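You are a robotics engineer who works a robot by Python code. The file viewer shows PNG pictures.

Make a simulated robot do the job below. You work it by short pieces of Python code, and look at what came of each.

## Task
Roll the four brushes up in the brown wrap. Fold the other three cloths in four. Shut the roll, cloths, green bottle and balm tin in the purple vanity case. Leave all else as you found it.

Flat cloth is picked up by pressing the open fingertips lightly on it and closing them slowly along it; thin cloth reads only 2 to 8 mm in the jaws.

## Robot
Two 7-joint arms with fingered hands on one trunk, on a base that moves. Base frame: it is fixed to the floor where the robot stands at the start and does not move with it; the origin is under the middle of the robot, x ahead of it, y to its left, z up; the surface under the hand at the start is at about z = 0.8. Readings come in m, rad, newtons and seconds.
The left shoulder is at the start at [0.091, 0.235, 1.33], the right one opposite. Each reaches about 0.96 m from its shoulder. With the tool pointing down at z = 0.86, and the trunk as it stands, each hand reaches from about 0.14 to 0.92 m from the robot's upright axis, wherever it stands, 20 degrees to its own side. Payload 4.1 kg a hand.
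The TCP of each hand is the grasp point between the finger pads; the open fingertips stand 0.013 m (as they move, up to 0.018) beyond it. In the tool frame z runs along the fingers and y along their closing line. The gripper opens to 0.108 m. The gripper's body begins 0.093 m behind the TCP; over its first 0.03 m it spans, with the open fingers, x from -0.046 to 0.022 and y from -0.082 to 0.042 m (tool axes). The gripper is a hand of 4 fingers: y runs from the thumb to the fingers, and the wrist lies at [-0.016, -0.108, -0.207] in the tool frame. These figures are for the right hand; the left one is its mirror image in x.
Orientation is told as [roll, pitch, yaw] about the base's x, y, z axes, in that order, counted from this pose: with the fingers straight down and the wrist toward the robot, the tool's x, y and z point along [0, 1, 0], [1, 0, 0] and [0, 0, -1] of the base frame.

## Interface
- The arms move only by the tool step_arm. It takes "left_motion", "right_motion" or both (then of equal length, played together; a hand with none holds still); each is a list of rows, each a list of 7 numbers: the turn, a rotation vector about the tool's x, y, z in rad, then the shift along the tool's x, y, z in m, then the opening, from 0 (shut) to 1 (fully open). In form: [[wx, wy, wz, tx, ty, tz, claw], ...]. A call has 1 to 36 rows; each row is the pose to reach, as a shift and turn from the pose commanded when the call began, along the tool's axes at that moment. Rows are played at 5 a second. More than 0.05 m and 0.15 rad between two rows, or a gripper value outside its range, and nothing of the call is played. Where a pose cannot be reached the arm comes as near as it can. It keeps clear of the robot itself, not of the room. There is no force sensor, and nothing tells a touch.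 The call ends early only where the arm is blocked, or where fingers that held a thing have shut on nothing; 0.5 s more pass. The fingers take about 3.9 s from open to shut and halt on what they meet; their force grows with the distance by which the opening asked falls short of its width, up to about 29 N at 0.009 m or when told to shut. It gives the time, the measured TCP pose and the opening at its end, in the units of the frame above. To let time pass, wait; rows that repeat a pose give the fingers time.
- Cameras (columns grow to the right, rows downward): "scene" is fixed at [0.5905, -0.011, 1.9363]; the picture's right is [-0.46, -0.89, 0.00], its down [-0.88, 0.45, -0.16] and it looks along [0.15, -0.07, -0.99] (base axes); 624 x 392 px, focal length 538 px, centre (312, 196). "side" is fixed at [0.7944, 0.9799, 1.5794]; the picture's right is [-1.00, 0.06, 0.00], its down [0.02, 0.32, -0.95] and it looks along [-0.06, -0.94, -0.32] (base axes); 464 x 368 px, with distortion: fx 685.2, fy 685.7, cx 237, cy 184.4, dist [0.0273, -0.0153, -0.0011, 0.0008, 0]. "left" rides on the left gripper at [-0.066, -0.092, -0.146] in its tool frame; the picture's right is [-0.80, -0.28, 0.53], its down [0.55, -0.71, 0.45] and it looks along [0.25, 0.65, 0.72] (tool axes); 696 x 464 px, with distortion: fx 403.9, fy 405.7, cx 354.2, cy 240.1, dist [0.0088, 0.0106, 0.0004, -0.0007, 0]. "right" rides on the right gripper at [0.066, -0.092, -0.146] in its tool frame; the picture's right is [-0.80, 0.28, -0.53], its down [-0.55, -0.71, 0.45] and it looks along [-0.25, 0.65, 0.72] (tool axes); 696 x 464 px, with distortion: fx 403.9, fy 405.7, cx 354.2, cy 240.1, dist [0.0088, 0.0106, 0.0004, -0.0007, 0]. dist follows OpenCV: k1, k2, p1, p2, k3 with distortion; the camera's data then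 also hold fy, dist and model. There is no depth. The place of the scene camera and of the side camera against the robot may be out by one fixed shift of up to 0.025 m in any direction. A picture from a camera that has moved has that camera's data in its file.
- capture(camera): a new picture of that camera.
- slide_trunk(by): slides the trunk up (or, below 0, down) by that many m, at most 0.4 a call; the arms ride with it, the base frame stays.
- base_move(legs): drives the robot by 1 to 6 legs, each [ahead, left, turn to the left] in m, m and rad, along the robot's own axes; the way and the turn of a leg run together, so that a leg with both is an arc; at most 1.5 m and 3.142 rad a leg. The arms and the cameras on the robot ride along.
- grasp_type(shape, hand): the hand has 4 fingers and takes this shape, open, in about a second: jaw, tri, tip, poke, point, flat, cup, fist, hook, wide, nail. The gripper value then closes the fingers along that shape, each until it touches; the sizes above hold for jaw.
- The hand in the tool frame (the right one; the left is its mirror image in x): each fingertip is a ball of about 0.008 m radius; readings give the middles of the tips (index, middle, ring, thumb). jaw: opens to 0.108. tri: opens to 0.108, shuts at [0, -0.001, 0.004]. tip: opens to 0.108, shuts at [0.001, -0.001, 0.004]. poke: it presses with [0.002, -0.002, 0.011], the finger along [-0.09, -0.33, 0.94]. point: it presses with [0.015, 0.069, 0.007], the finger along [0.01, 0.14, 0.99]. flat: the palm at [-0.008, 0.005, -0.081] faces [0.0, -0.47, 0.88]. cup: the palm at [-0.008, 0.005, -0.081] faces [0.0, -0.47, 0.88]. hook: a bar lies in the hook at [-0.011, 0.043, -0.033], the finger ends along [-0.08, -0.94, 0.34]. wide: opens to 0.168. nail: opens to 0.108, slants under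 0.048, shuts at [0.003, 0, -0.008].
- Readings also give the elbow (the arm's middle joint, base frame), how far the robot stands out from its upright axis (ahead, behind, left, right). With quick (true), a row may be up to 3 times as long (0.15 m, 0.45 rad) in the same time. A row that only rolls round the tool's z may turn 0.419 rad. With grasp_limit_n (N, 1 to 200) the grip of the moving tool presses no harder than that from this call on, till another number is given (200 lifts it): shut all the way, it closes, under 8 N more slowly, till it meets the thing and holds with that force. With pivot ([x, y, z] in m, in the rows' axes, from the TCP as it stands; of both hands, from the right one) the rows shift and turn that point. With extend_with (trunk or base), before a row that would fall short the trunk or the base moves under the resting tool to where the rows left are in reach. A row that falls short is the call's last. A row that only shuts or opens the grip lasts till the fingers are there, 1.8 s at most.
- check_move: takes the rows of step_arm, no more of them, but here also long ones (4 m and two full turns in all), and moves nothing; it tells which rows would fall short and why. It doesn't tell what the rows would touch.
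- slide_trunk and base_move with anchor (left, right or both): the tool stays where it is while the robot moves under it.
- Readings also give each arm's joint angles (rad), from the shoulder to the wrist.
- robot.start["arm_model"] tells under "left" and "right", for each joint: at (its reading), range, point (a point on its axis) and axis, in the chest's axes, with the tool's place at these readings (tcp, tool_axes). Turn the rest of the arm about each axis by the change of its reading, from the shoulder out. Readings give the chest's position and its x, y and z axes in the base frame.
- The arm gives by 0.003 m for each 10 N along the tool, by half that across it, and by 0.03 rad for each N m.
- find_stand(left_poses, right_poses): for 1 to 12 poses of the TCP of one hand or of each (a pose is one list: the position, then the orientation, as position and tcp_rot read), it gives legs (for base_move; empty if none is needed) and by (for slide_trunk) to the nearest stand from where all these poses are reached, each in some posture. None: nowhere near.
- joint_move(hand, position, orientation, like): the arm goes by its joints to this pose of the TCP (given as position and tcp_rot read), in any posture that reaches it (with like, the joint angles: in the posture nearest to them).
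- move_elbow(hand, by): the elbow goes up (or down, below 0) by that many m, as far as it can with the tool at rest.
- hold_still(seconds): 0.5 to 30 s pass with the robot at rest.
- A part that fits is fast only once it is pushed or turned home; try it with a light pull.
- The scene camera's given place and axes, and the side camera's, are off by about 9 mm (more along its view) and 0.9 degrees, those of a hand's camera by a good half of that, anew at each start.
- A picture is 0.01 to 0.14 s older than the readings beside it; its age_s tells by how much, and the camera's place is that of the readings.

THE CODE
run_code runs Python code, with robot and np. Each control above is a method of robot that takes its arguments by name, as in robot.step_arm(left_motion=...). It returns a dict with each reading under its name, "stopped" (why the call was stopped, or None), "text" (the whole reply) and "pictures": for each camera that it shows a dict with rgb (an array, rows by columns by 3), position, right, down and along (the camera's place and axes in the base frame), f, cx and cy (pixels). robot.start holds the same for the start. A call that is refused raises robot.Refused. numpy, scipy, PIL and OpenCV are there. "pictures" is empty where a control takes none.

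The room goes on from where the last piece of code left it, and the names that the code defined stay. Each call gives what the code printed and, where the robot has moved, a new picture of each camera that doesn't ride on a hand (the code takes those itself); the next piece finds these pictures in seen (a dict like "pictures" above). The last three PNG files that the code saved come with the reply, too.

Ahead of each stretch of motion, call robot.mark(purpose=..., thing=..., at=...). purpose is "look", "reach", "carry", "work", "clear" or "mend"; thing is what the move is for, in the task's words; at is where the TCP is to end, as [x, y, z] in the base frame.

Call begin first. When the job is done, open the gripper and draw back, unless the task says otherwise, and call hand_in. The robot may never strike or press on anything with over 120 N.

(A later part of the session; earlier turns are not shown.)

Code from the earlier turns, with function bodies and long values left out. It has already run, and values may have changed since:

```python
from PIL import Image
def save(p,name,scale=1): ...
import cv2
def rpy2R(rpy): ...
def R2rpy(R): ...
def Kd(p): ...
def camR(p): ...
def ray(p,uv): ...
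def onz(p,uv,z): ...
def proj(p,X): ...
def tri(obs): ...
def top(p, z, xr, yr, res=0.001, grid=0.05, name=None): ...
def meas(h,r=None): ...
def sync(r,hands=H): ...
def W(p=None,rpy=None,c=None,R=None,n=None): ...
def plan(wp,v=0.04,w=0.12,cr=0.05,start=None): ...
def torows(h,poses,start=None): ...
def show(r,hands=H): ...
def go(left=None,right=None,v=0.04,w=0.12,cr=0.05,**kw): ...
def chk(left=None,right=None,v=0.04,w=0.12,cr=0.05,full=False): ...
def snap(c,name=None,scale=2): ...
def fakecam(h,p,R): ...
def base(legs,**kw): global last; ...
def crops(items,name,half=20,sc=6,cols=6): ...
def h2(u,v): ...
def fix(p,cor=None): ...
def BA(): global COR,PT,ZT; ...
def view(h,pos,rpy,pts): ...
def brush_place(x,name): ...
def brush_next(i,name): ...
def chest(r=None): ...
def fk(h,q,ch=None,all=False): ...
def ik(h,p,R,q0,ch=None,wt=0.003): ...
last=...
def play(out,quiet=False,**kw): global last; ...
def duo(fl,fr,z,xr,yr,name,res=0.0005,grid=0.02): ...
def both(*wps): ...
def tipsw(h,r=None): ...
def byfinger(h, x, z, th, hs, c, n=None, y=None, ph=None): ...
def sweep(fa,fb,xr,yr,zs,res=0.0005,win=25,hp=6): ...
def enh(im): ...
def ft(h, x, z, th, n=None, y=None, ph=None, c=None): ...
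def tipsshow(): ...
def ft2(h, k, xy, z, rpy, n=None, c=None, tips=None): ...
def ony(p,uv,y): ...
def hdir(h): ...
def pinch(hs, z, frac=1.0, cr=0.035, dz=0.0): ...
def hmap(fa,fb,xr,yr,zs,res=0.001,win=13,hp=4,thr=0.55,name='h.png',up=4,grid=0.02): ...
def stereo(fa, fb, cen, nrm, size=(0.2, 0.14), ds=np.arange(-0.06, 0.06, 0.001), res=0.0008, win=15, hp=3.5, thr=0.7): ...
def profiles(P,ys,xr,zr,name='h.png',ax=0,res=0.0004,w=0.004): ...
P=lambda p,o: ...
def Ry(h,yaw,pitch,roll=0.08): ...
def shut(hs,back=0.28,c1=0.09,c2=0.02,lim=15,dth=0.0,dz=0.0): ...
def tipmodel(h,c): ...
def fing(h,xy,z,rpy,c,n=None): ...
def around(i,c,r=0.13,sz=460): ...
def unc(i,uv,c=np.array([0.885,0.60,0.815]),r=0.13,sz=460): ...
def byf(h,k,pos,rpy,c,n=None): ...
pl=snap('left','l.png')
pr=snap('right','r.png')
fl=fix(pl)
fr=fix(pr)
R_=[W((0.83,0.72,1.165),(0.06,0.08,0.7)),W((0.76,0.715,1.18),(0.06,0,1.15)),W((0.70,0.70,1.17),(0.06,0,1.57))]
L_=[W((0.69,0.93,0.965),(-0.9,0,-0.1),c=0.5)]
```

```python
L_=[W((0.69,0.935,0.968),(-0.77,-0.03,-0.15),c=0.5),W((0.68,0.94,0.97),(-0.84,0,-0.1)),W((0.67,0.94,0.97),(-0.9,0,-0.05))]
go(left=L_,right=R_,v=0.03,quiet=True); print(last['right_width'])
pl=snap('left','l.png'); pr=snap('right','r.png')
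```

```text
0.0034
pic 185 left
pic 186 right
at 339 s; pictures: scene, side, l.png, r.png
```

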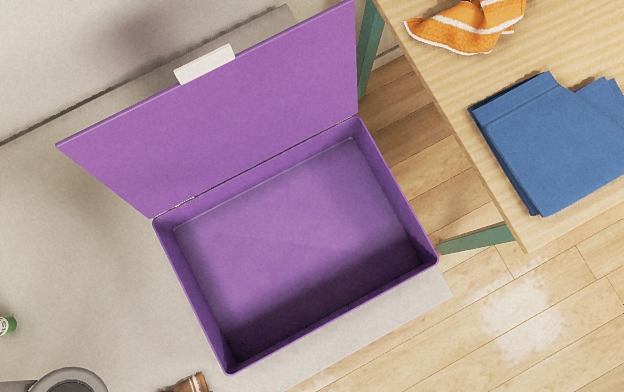

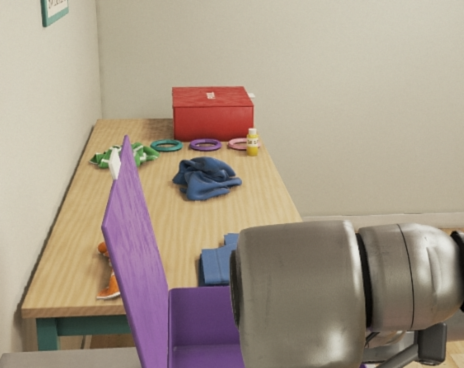

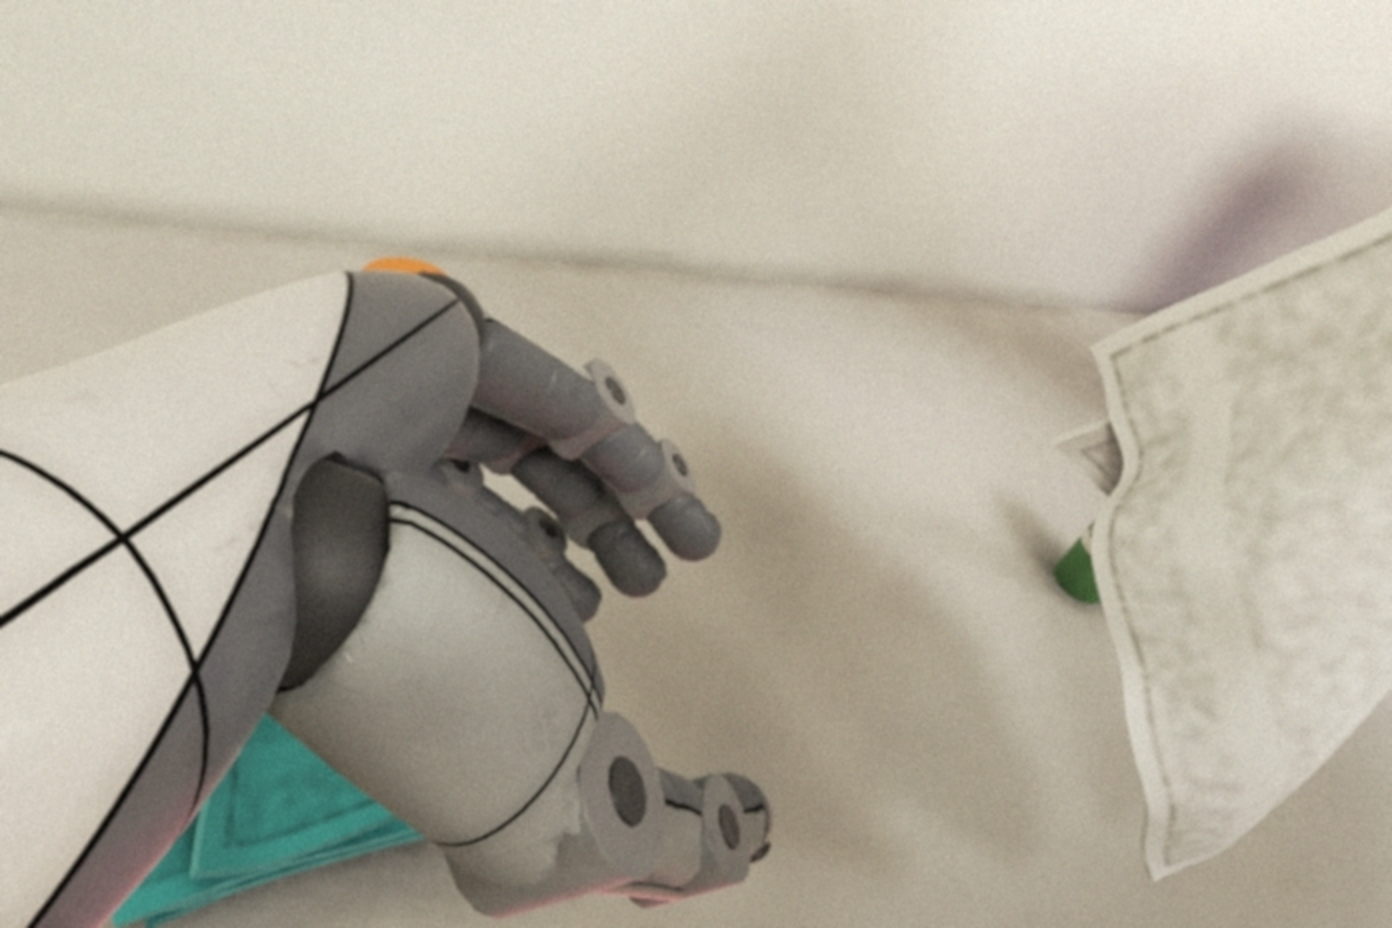

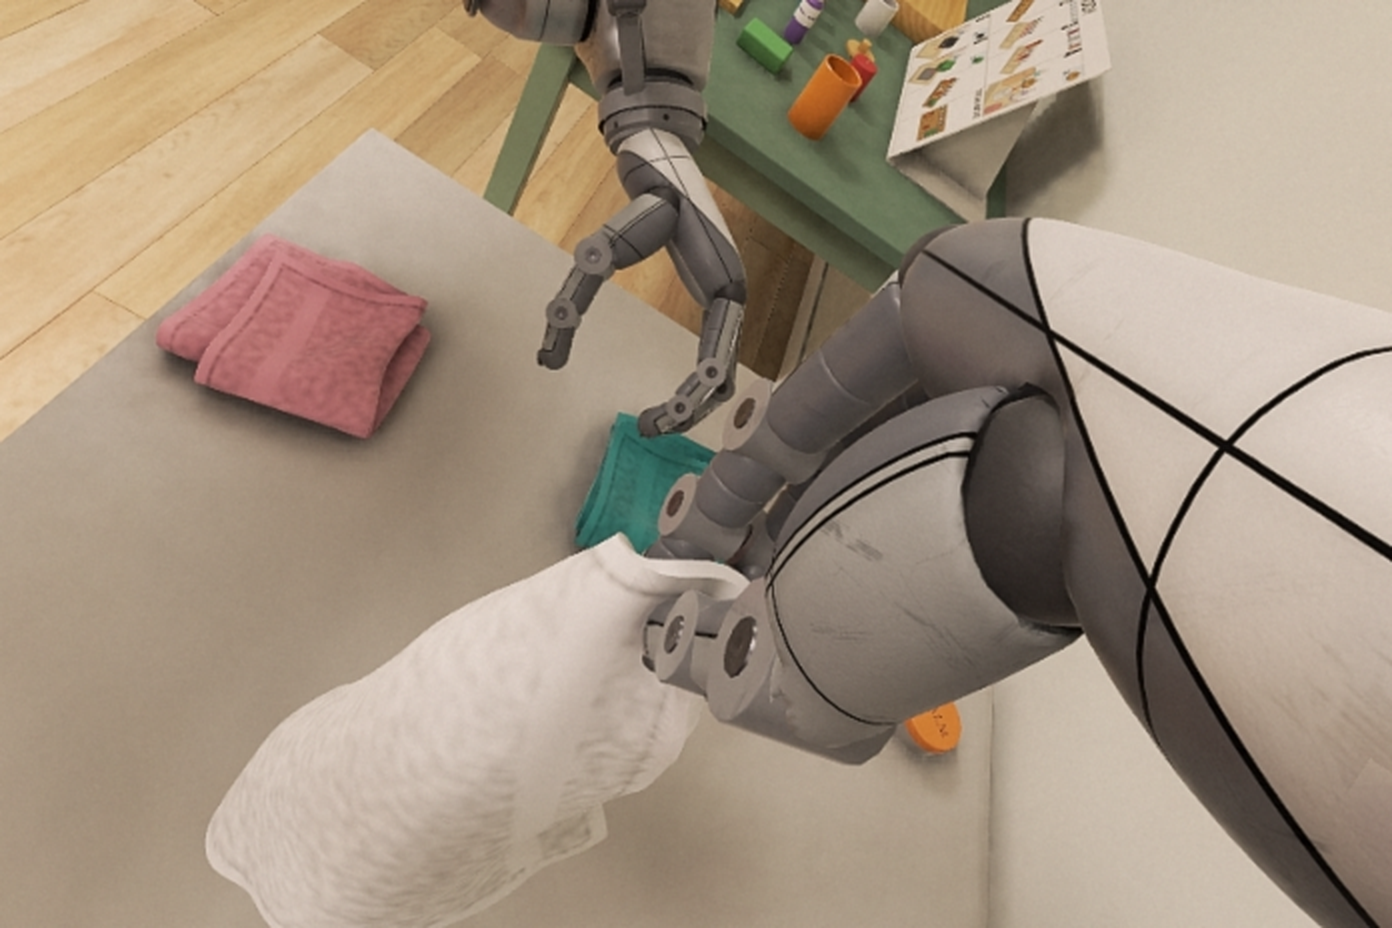

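```python
fl=fix(pl); fr=fix(pr)
T=meas('right')[0]; print(T, np.round(last['right_joints'],2) if 'right_joints' in last else [k for k in last])
o=np.array(fl['position'])
for nm,uv in dict(A=(1093,347),C=(1055,445),D=(1155,880),AB=(1392,210),AD=(1120,470),AD2=(1092,540)).items():
    v=ray(fl,h2(*uv))[0]
    print(nm,[(np.round(o+v*t,3).tolist(),round(float(np.linalg.norm(o+v*t-T)),3)) for t in (0.30,0.34,0.38,0.42,0.46)])
print(tri([(fl,h2(1055,445)),(fr,h2(607,838))]))
print(tri([(fl,h2(1093,347)),(fr,h2(607,838))]))
print({k:np.round(v['range'],2).tolist() for k,v in enumerate(robot.start['arm_model']['right']['joints'])} if isinstance(robot.start['arm_model']['right'],dict) and 'joints' in robot.start['arm_model']['right'] else robot.start['arm_model']['right'])
```

```text
[0.7    0.7019 1.1705] ['stopped', 'text', 'time', 'left_position', 'left_tcp_rot', 'left_width', 'left_shape', 'left_fingertips', 'left_joint angles', 'left_elbow', 'right_position', 'right_tcp_rot', 'right_width', 'right_shape', 'right_fingertips', 'right_joint angles', 'right_elbow', "left joints allow a turn about the tool's z of", "right joints allow a turn about the tool's z of", 'trunk travel left (down, up)', 'robot x, y, heading', 'stands out', 'chest position', 'chest axes', 'pictures']
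A [([0.741, 0.785, 1.014], 0.182), ([0.762, 0.754, 1.0], 0.188), ([0.784, 0.723, 0.987], 0.203), ([0.805, 0.692, 0.973], 0.224), ([0.826, 0.661, 0.96], 0.249)]
C [([0.726, 0.791, 0.984], 0.208), ([0.745, 0.76, 0.966], 0.217), ([0.765, 0.73, 0.949], 0.233), ([0.784, 0.7, 0.931], 0.254), ([0.803, 0.67, 0.913], 0.279)]
D [([0.608, 0.794, 0.918], 0.284), ([0.611, 0.764, 0.891], 0.299), ([0.615, 0.734, 0.865], 0.319), ([0.619, 0.704, 0.838], 0.342), ([0.622, 0.674, 0.812], 0.368)]
AB [([0.714, 0.751, 1.081], 0.103), ([0.732, 0.716, 1.077], 0.1), ([0.75, 0.68, 1.072], 0.112), ([0.768, 0.645, 1.068], 0.136), ([0.786, 0.609, 1.063], 0.166)]
AD [([0.709, 0.778, 0.988], 0.198), ([0.726, 0.746, 0.971], 0.206), ([0.743, 0.714, 0.954], 0.221), ([0.76, 0.682, 0.937], 0.242), ([0.778, 0.651, 0.92], 0.267)]
AD2 [([0.697, 0.784, 0.968], 0.219), ([0.712, 0.753, 0.948], 0.229), ([0.728, 0.722, 0.928], 0.245), ([0.744, 0.691, 0.908], 0.266), ([0.759, 0.66, 0.888], 0.291)]
(array([0.7714, 0.7207, 0.9432]), [0.0006895472578773693, 0.0006895472578776374])
(array([0.7728, 0.7167, 0.9809]), [0.013826039621923025, 0.01382603962192306])
{'at': [1.11527, 1.30306, -0.49812, 1.8106, -1.8504, 1.59104, -2.47034], 'range': [[-1.15192, 2.96706], [-0.40143, 2.56563], [-2.56563, 2.56563], [0.03491, 2.51327], [-2.86234, 2.86234], [-2.00713, 2.00713], [-3.00197, 3.00197]], 'point': [[0.0646, -0.1652, 0.0006], [0.0841, -0.2352, 0.0124], [0.1396, -0.3357, 0.0153], [0.2925, -0.5569, 0.0382], [0.3773, -0.5148, 0.0947], [0.4821, -0.3241, 0.1802], [0.5154, -0.3242, 0.1365]], 'axis': [[-0.0012, -0.9552, 0.2959], [-0.4365, -0.2657, -0.8596], [0.4828, -0.8754, 0.0254], [-0.4584, -0.2279, 0.859], [0.6101, 0.6221, 0.4907], [-0.4946, 0.7829, -0.3776], [0.6065, -0.0003, -0.7951]], 'slides': [False, False, False, False, False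, False, False], 'tcp': [0.5915, -0.308, -0.0261], 'tool_axes': [[0.0, 1.0, -0.0004], [1.0, 0.0, 0.0059], [0.0059, -0.0004, -1.0]]}
at 339 s; pictures: none, as the robot has not moved
```

```python
print(last["right joints allow a turn about the tool's z of"], np.round(last['right_joint angles'],2), np.round(last['left_joint angles'],2))
for t in (0.34,0.36,0.38,0.40,0.42):
    X=o+ray(fl,h2(1093,347))[0]*t; print(t,X.round(3),(proj(fr,X)*2).round())
RL=rpy2R((-1.08,0,-0.52)); Ap=np.array([0.683,0.776,0.995])
pre=Ap-RL[:,2]*0.085; print(pre)
L_=[W(pre,R=RL,c=0.4)]; R_=[W((0.64,0.70,1.17),(0.06,0,2.4))]
print(chk(L_,R_)['text'][:500])
L_=[W(pre,R=RL,c=0.4),W(Ap,R=RL)]; R_=[W((0.64,0.70,1.17),(0.06,0,2.4)),W((0.64,0.70,1.17))]
print(chk(L_,R_)['text'][:500])
```

```text
[3.491, -2.967] [ 1.03  0.67 -0.57  2.09  1.6  -1.52 -0.09] [ 0.14  1.21 -0.75  2.22  0.72 -0.31  1.34]
0.34 [0.762 0.754 1.   ] [[666. 731.]]
0.36 [0.773 0.739 0.994] [[668. 779.]]
0.38 [0.784 0.723 0.987] [[671. 827.]]
0.4 [0.794 0.708 0.98 ] [[674. 877.]]
0.42 [0.805 0.692 0.973] [[677. 927.]]
[0.7202 0.8411 1.0351]
9 rows: every row is in reach
left fingertips at the last pose, as now bent (base frame): [[0.745, 0.819, 1.041], [0.75, 0.826, 1.026], [0.757, 0.836, 1.011], [0.689, 0.859, 1.031]]
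right fingertips at the last pose, as now bent (base frame): [[0.625, 0.702, 1.166], [0.64, 0.715, 1.166], [0.655, 0.724, 1.168], [0.64, 0.698, 1.169]]
every row is in reach
left fingertips at the last pose, as now bent (base frame): [[0.745, 0.819, 1.041], [0.75, 0.826, 1.026], [0.757, 0.836, 1.011], [0.689, 0.859, 1.031]]
right fingertips at the last pose, as now bent (base frame): [[0.625, 0.702, 1.166], [0.64, 0.715, 1.166], [0.655, 0.724, 1.168], [0.64, 0.698, 1.169]]
11 rows: every row is in reach
left fingertips at the last pose, as now bent (base frame): [[0.708, 0.754, 1.001], [0.713, 0.76, 0.985], [0.72, 0.771, 0.971], [0.652, 0.794, 0.991]]
right fingertips at the last pose, as now bent (base frame): [[0.625, 0.702, 1.166], [0.64, 0.715, 1.166], [0.655, 0.724, 1.168], [0.64, 0.698, 1.169]]
every row is in reach
left fingertips at the last pose, as now bent (base frame): [[0.708, 0.754, 1.001], [0.713, 0.76, 0.985], [0.72, 0.771, 0.971], [0.652, 0.794, 0.991]]
right fingertips at the last pose, as now bent (base frame): [[0.625, 0.702, 1.166], [0.64, 0.715, 1.166], [0.655, 0.724, 1.168], [0.64, 0.698, 1.169]]
at 342 s; pictures: scene, side
```

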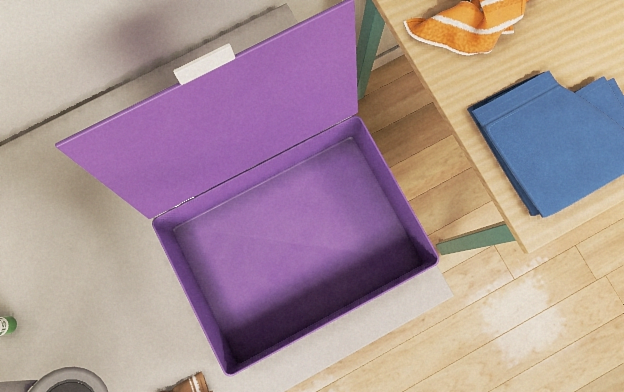

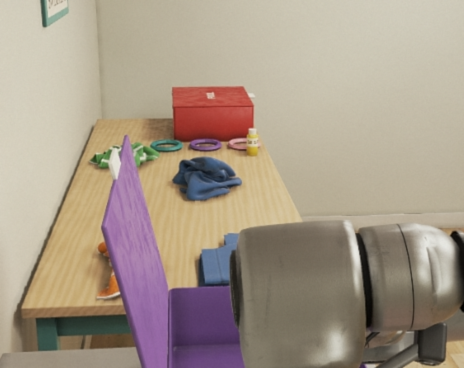

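```python
fl0=fl; T0,RT0=meas('right')
RL=rpy2R((-1.08,0,-0.50)); Ap=np.array([0.650,0.780,1.012])
pre=Ap-RL[:,2]*0.11
robot.mark(purpose='reach',thing='white cloth',at=list(Ap))
go(left=[W(pre,R=RL,c=0.4)],right=[W((0.64,0.70,1.17),(0.06,0,2.3))],v=0.03,w=0.09,quiet=True); print(last['right_width'])
import time; time.sleep(1.0)
pl=snap('left','l.png'); pr=snap('right','r.png')
```

```text
0.003
pic 187 left
pic 188 right
at 346 s; pictures: scene, side, l.png, r.png
```

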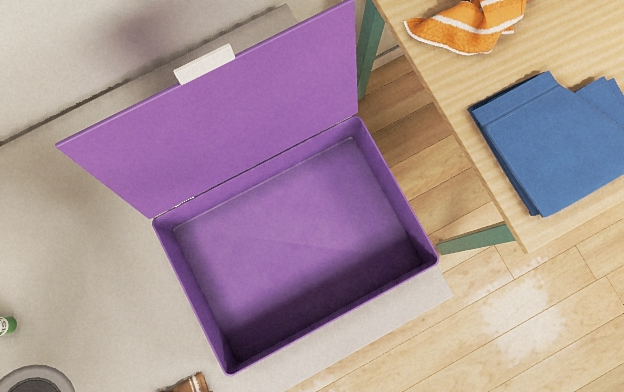

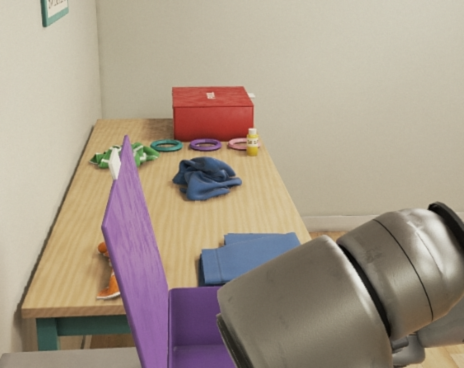

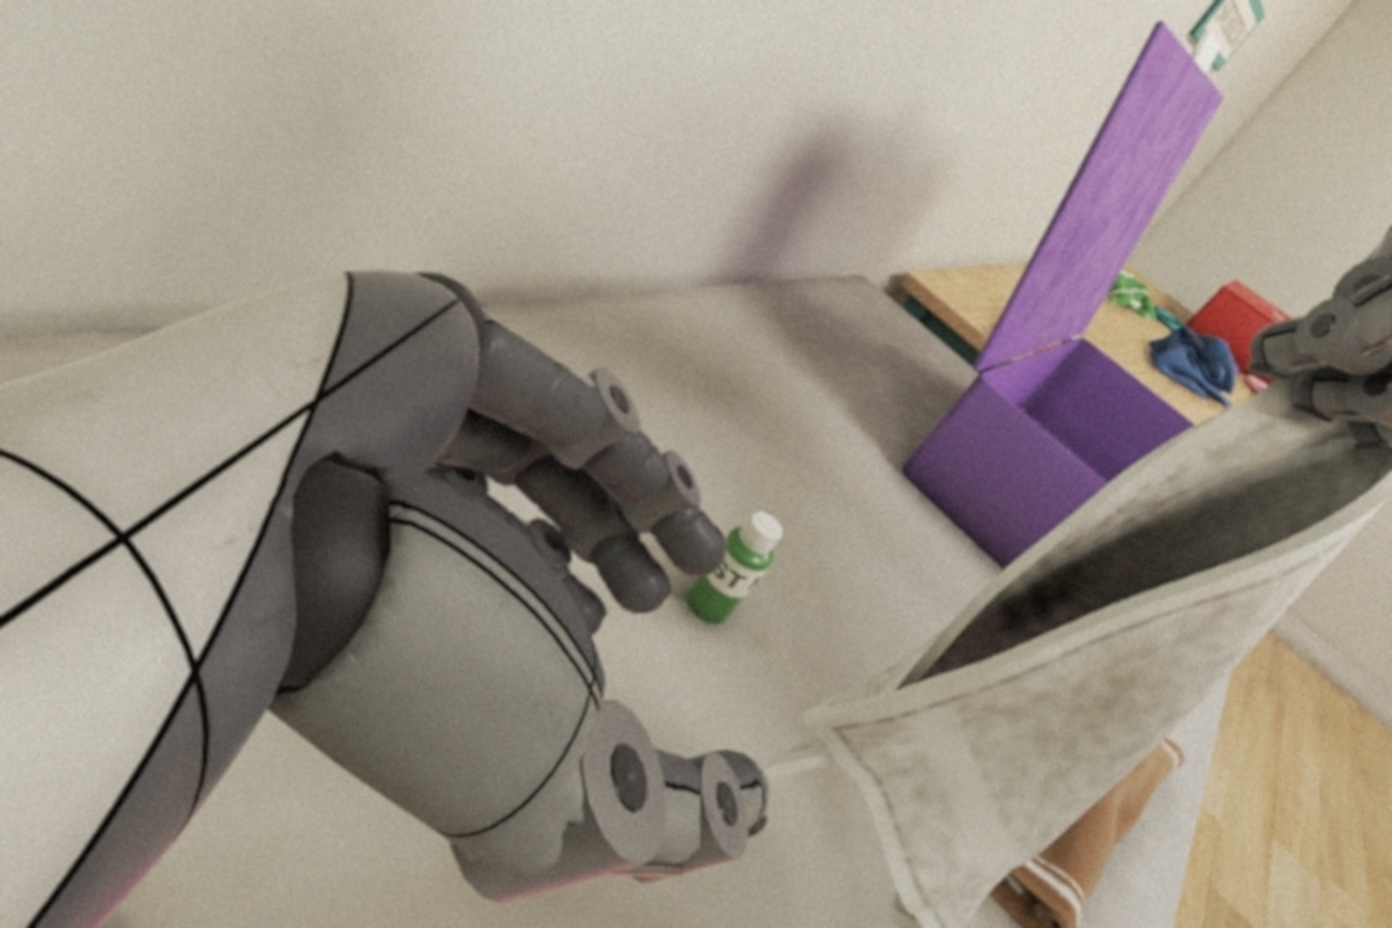

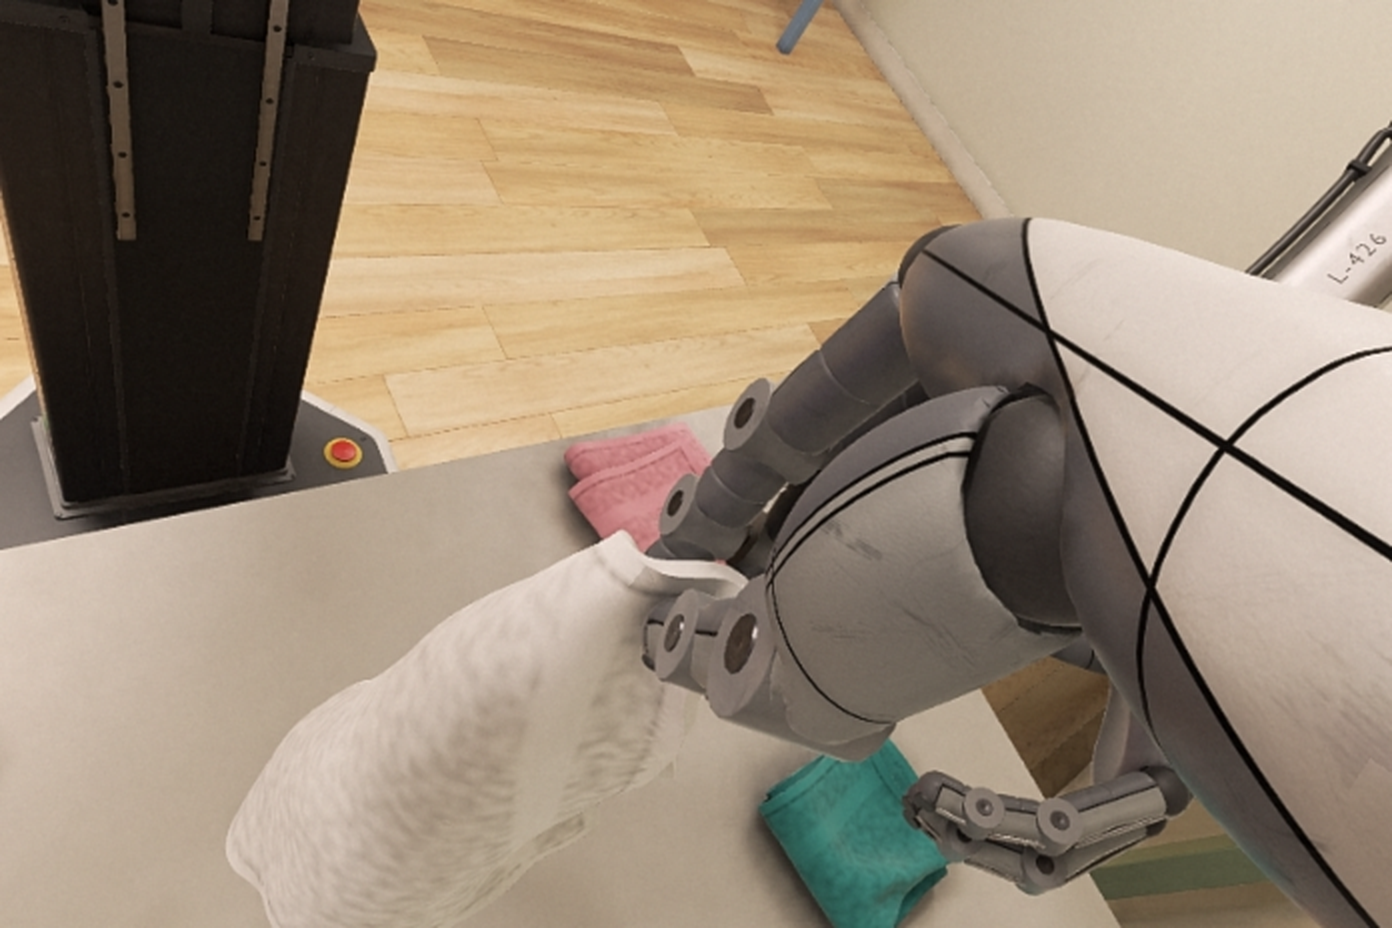

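```python
print(tri([(fix(pl),h2(805,715)),(fix(pr),h2(674,780))]))
pl=snap('left'); pr=snap('right')
a=Image.fromarray(np.asarray(pl['rgb']).astype(np.uint8)).crop((340,280,560,464)).resize((1100,920),Image.BICUBIC); a.save('l.png')
b=np.asarray(pr['rgb']).astype(float)[330:450,260:380]; b=np.clip((b-130)*2.6,0,255).astype(np.uint8)
Image.fromarray(b).resize((960,960),Image.BICUBIC).save('r.png')
```

```text
(array([0.6725, 0.7777, 0.9972]), [0.0027223523832074596, 0.0027223523832073304])
pic 189 left
pic 190 right
at 348 s; pictures: l.png, r.png
```

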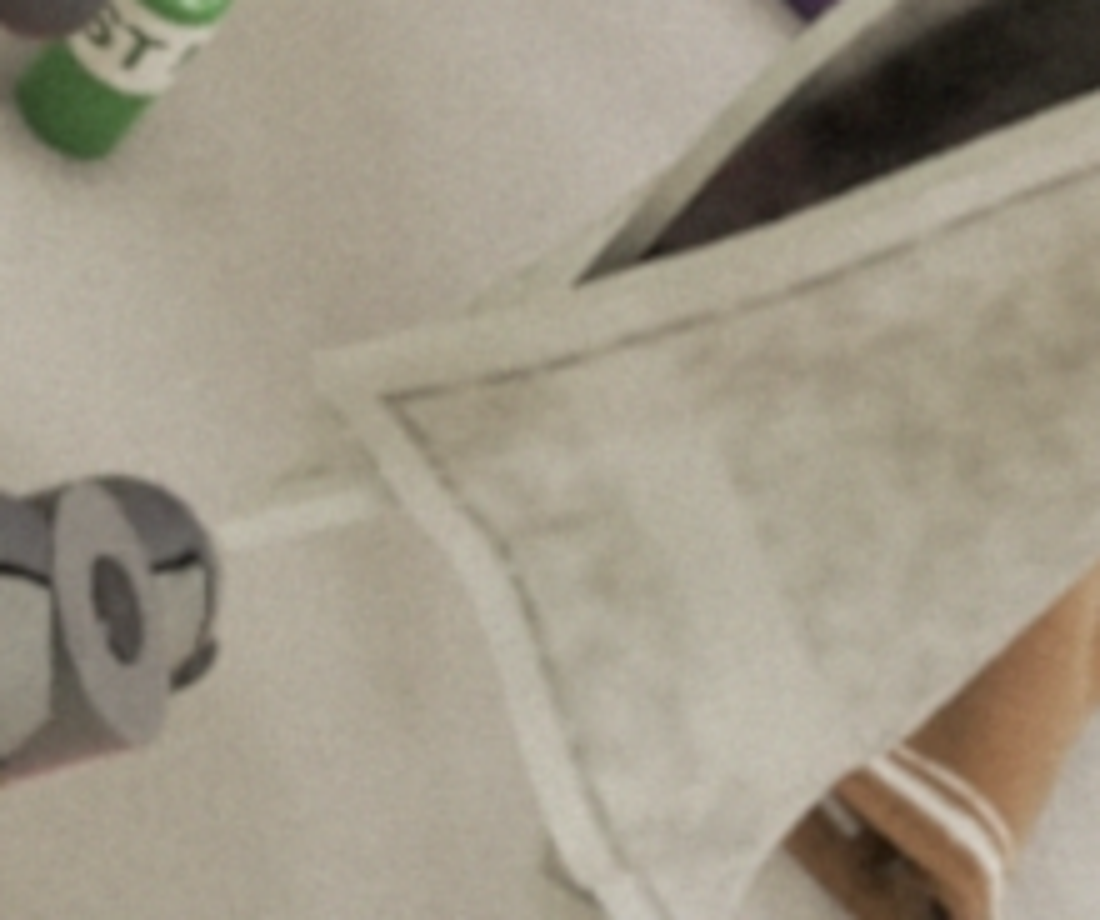

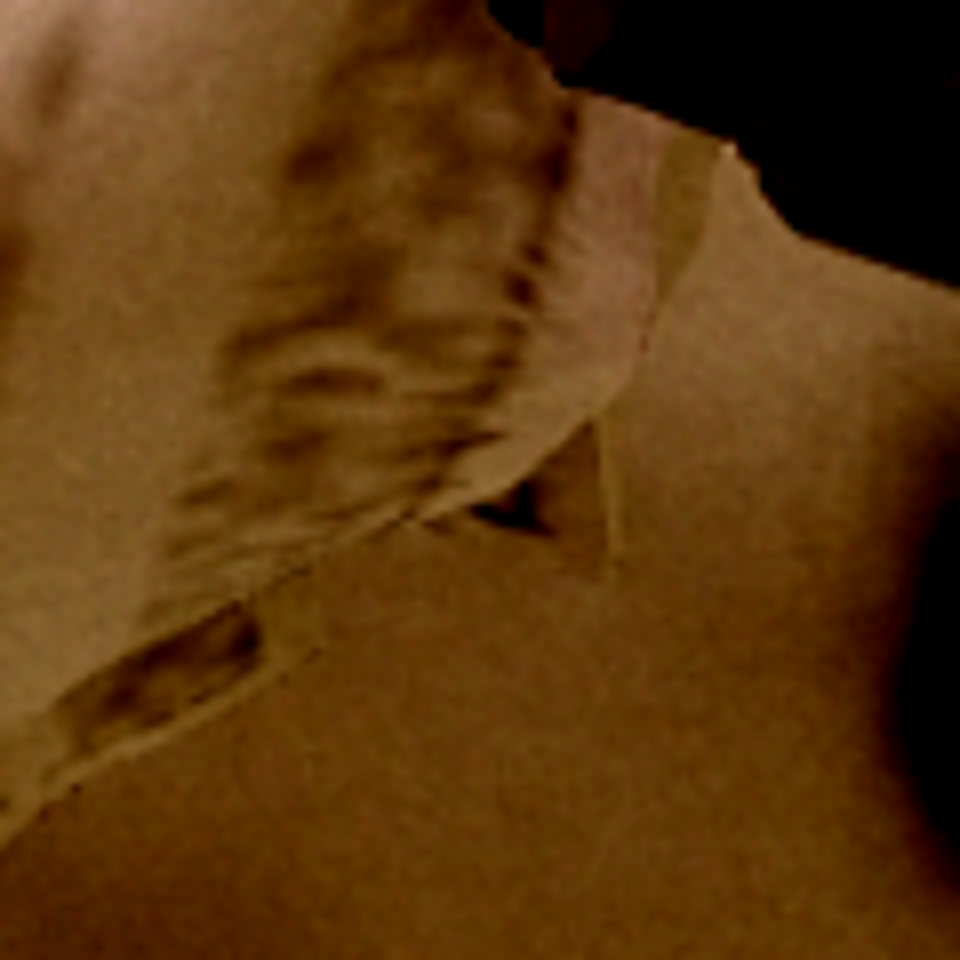

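```python
fl=fix(pl); fr=fix(pr)
A,e1=tri([(fl,(402.5,349.9)),(fr,(337.0,403.2))]); print(A,e1)
S,e1=tri([(fl,(416.1,359.3)),(fr,(328.5,396.4))]); print(S,e1)
# earlier left view carried along with the right hand
T1,RT1=meas('right'); M=RT1@RT0.T
g=dict(fl0); g['position']=T1+M@(np.array(fl0['position'])-T0)
for k in ('right','down','along'): g[k]=M@np.array(fl0[k])
print(tri([(fl,(402.5,349.9)),(g,h2(1093,347))]))
def match(pa,la,pb,lb):
    lb=np.array(lb,float); t=np.linspace(0,len(lb)-1,300); q=np.c_[np.interp(t,range(len(lb)),lb[:,0]),np.interp(t,range(len(lb)),lb[:,1])]
    for uv in la:
        b=min((tri([(pa,uv),(pb,x)]) for x in q),key=lambda r:sum(r[1])); print(np.round(uv),b[0].round(4),np.round(b[1],4))
c5=lambda u,v:(u/5+339.6,v/5+279.6)
match(fl,[c5(450,322),c5(575,288),c5(800,215),c5(1100,92)],g,[h2(1093,347),h2(1160,312),h2(1250,272),h2(1392,210)])
match(fl,[c5(380,470),c5(440,545),c5(490,620),c5(520,750),c5(560,860)],g,[h2(1093,347),h2(1106,400),h2(1121,465),h2(1110,495),h2(1092,530),h2(1100,600),h2(1125,700)])
print(tri([(fl,c5(205,545)),(fr,(260+325/8,330+650/8))]))
print(np.array(fl['position']), meas('left'))
```

```text
[0.6792 0.7726 0.9974] [0.00019298093256804144, 0.00019298093256773512]
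[0.6698 0.7679 0.9971] [0.001570761032332359, 0.0015707610323323073]
(array([0.6787, 0.7734, 0.9934]), [0.0035258091730237793, 0.0035258091730236557])
[430. 344.] [0.6692 0.767  1.0146] [0. 0.]
[455. 337.] [0.6614 0.7612 1.0298] [0. 0.]
[500. 323.] [0.6491 0.7502 1.0559] [0. 0.]
[560. 298.] [0.6367 0.7386 1.0847] [0.0057 0.0057]
[416. 374.] [0.6614 0.7795 0.9975] [0.0006 0.0006]
[428. 389.] [0.6491 0.7746 0.9933] [0. 0.]
[438. 404.] [0.6354 0.7508 0.9692] [0. 0.]
[444. 430.] [0.619  0.751  0.9569] [0. 0.]
[452. 452.] [0.5935 0.7063 0.9037] [0.0003 0.0003]
(array([0.672 , 0.7633, 0.945 ]), [0.0007237472628095154, 0.0007237472628097048])
[0.6607 0.9956 1.1957] (array([0.6957, 0.866 , 1.0641]), array([[ 0.2244,  0.8781, -0.4227],
       [ 0.4155, -0.4785, -0.7735],
       [-0.8815, -0.002 , -0.4722]]))
at 348 s; pictures: none, as the robot has not moved
```

```python
RL=rpy2R((-0.95,0,-0.95)); P=np.array([0.659,0.7615,1.004])
print(RL.round(2))
pre=P-RL[:,2]*0.045-RL[:,1]*0.003
robot.mark(purpose='reach',thing='white cloth',at=list(P))
go(left=[W(pre,R=RL,c=0.32)],v=0.02,w=0.09,quiet=True); print(last['right_width']); tipsshow()
pl=snap('left','l.png'); pr=snap('right')
b=np.asarray(pr['rgb']).astype(float)[310:464,260:440]; b=np.clip((b-60)*1.6,0,255).astype(np.uint8)
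Image.fromarray(b).resize((1080,924),Image.BICUBIC).save('r.png')
```

```text
[[ 0.47  0.58 -0.66]
 [ 0.34 -0.81 -0.47]
 [-0.81  0.   -0.58]]
0.003
left [[0.6939, 0.7612, 1.0344], [0.7025, 0.7673, 1.0202], [0.7148, 0.7744, 1.0074], [0.6704, 0.8059, 1.0277]] dz 0.0003
right [[0.6264, 0.7039, 1.1663], [0.6407, 0.7145, 1.1668], [0.657, 0.7231, 1.1686], [0.6398, 0.6981, 1.1685]] dz 0.0006
pic 191 left
pic 192 right
at 351 s; pictures: scene, side, l.png, r.png
```

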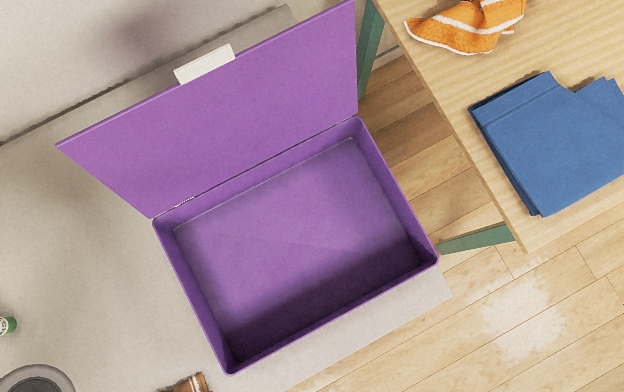

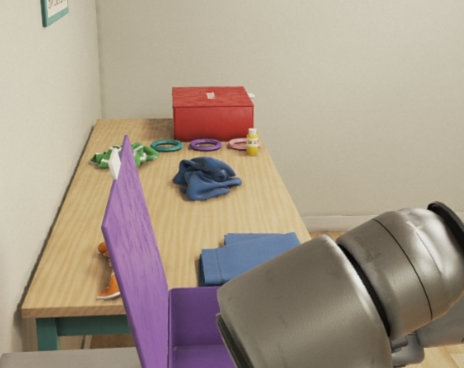

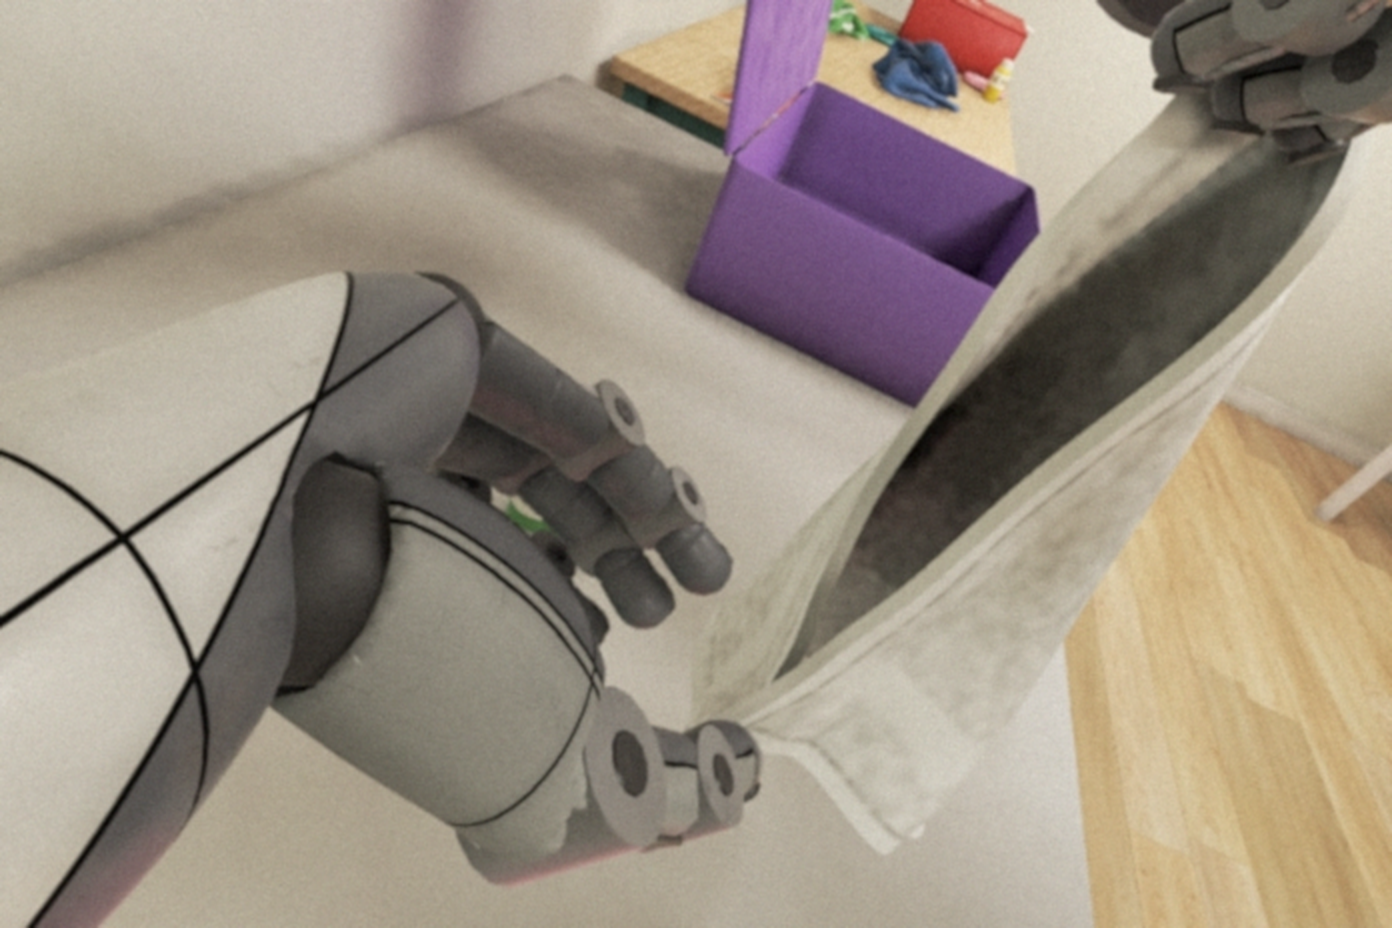

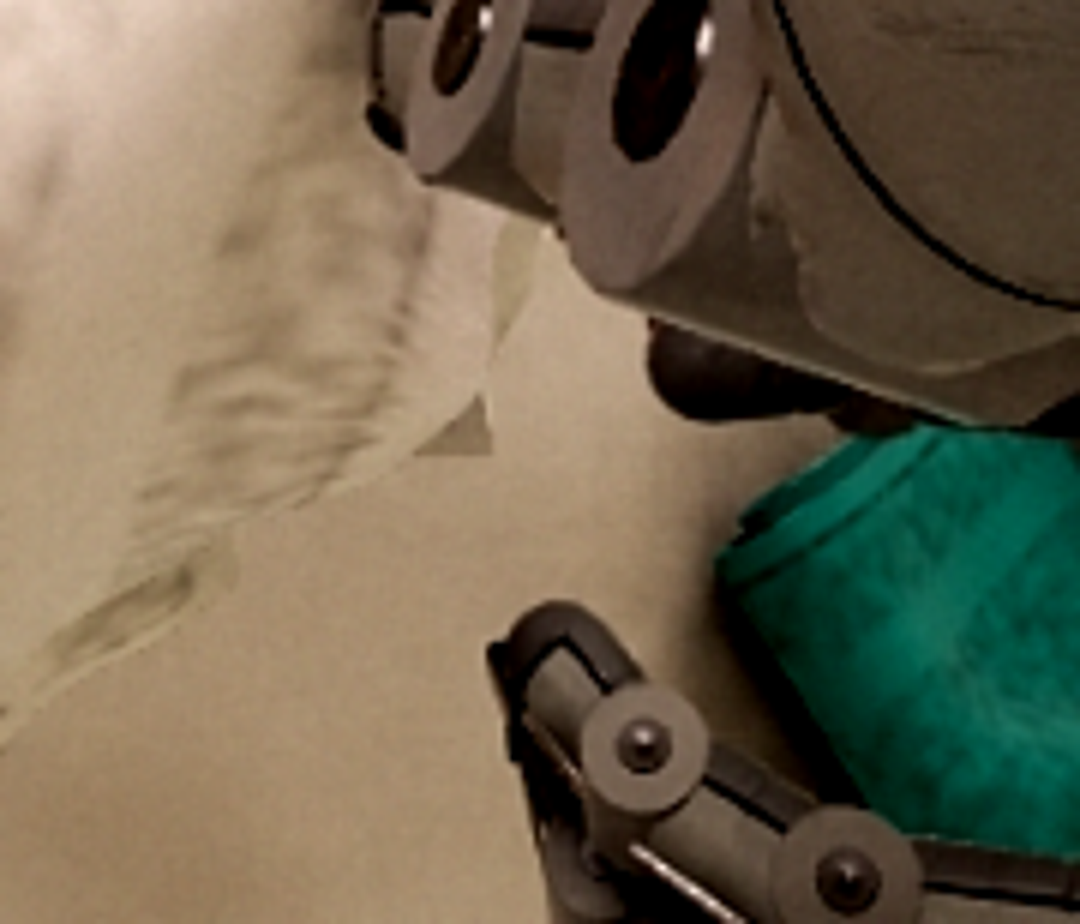

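```python
ims=[];PP=[]
for i in range(4):
    a=snap('left'); b_=snap('right'); PP.append((a,b_))
    b=np.asarray(b_['rgb']).astype(float)[350:440,290:380]; b=np.clip((b-80)*1.9,0,255).astype(np.uint8)
    aa=np.asarray(a['rgb']).astype(np.uint8)[310:400,340:430]
    ims.append(np.vstack([cv2.resize(b,None,fx=4,fy=4,interpolation=cv2.INTER_CUBIC),cv2.resize(aa,None,fx=4,fy=4,interpolation=cv2.INTER_CUBIC)]))
    time.sleep(0.2)
Image.fromarray(np.hstack(ims)).save('z.png')
```

```text
pic 193 left
pic 194 right
pic 195 left
pic 196 right
pic 197 left
pic 198 right
pic 199 left
pic 200 right
at 351 s; pictures: z.png
```

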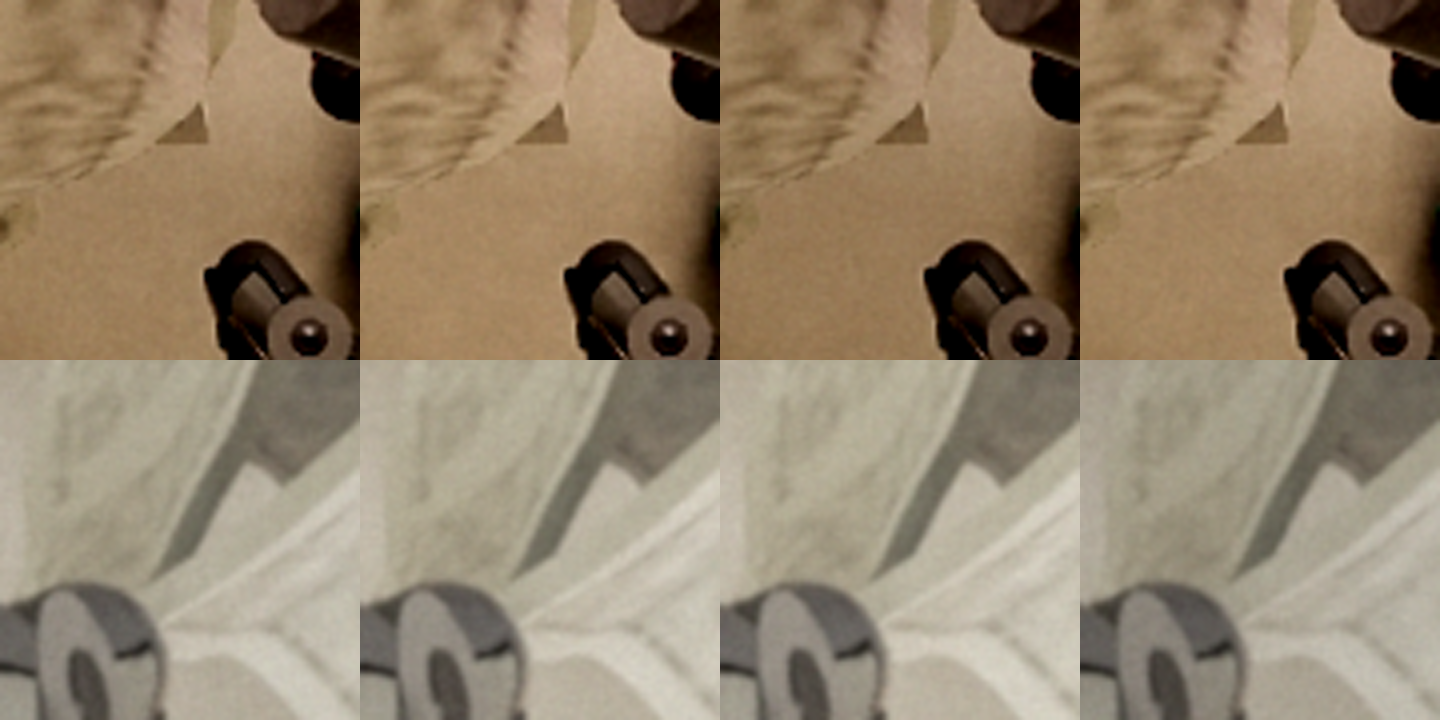

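```python
fr=fix(PP[-1][1]); A2=onz(fr,(341.6,385.4),0.997); print(A2, (A2-P)@RL, (A-P)@RL)
P2=P+RL[:,1]*float(((A2+A)/2-P)@RL[:,1])*0.8+RL[:,2]*0.002
print(P2)
robot.mark(purpose='reach',thing='white cloth',at=list(P2))
go(left=[W(P2-RL[:,2]*0.03,c=0.42),W(P2,c=0.36)],v=0.012,quiet=True); tipsshow()
pl=snap('left','l.png'); pr=snap('right')
b=np.asarray(pr['rgb']).astype(float)[310:464,240:420]; b=np.clip((b-60)*1.6,0,255).astype(np.uint8)
Image.fromarray(b).resize((1080,924),Image.BICUBIC).save('r.png')
```

```text
[0.6686 0.7831 0.997 ] [ 0.0175 -0.012  -0.0125] [ 0.0187  0.0027 -0.0147]
[0.6555 0.7636 1.0028]
left [[0.6633, 0.7373, 1.008], [0.6721, 0.7433, 0.9931], [0.6846, 0.7507, 0.9806], [0.6378, 0.7855, 0.9995]] dz 0.0003
right [[0.6265, 0.7037, 1.1662], [0.6408, 0.7143, 1.1667], [0.6571, 0.7229, 1.1685], [0.6399, 0.6979, 1.1684]] dz 0.0005
pic 201 left
pic 202 right
at 354 s; pictures: scene, side, l.png, r.png
```

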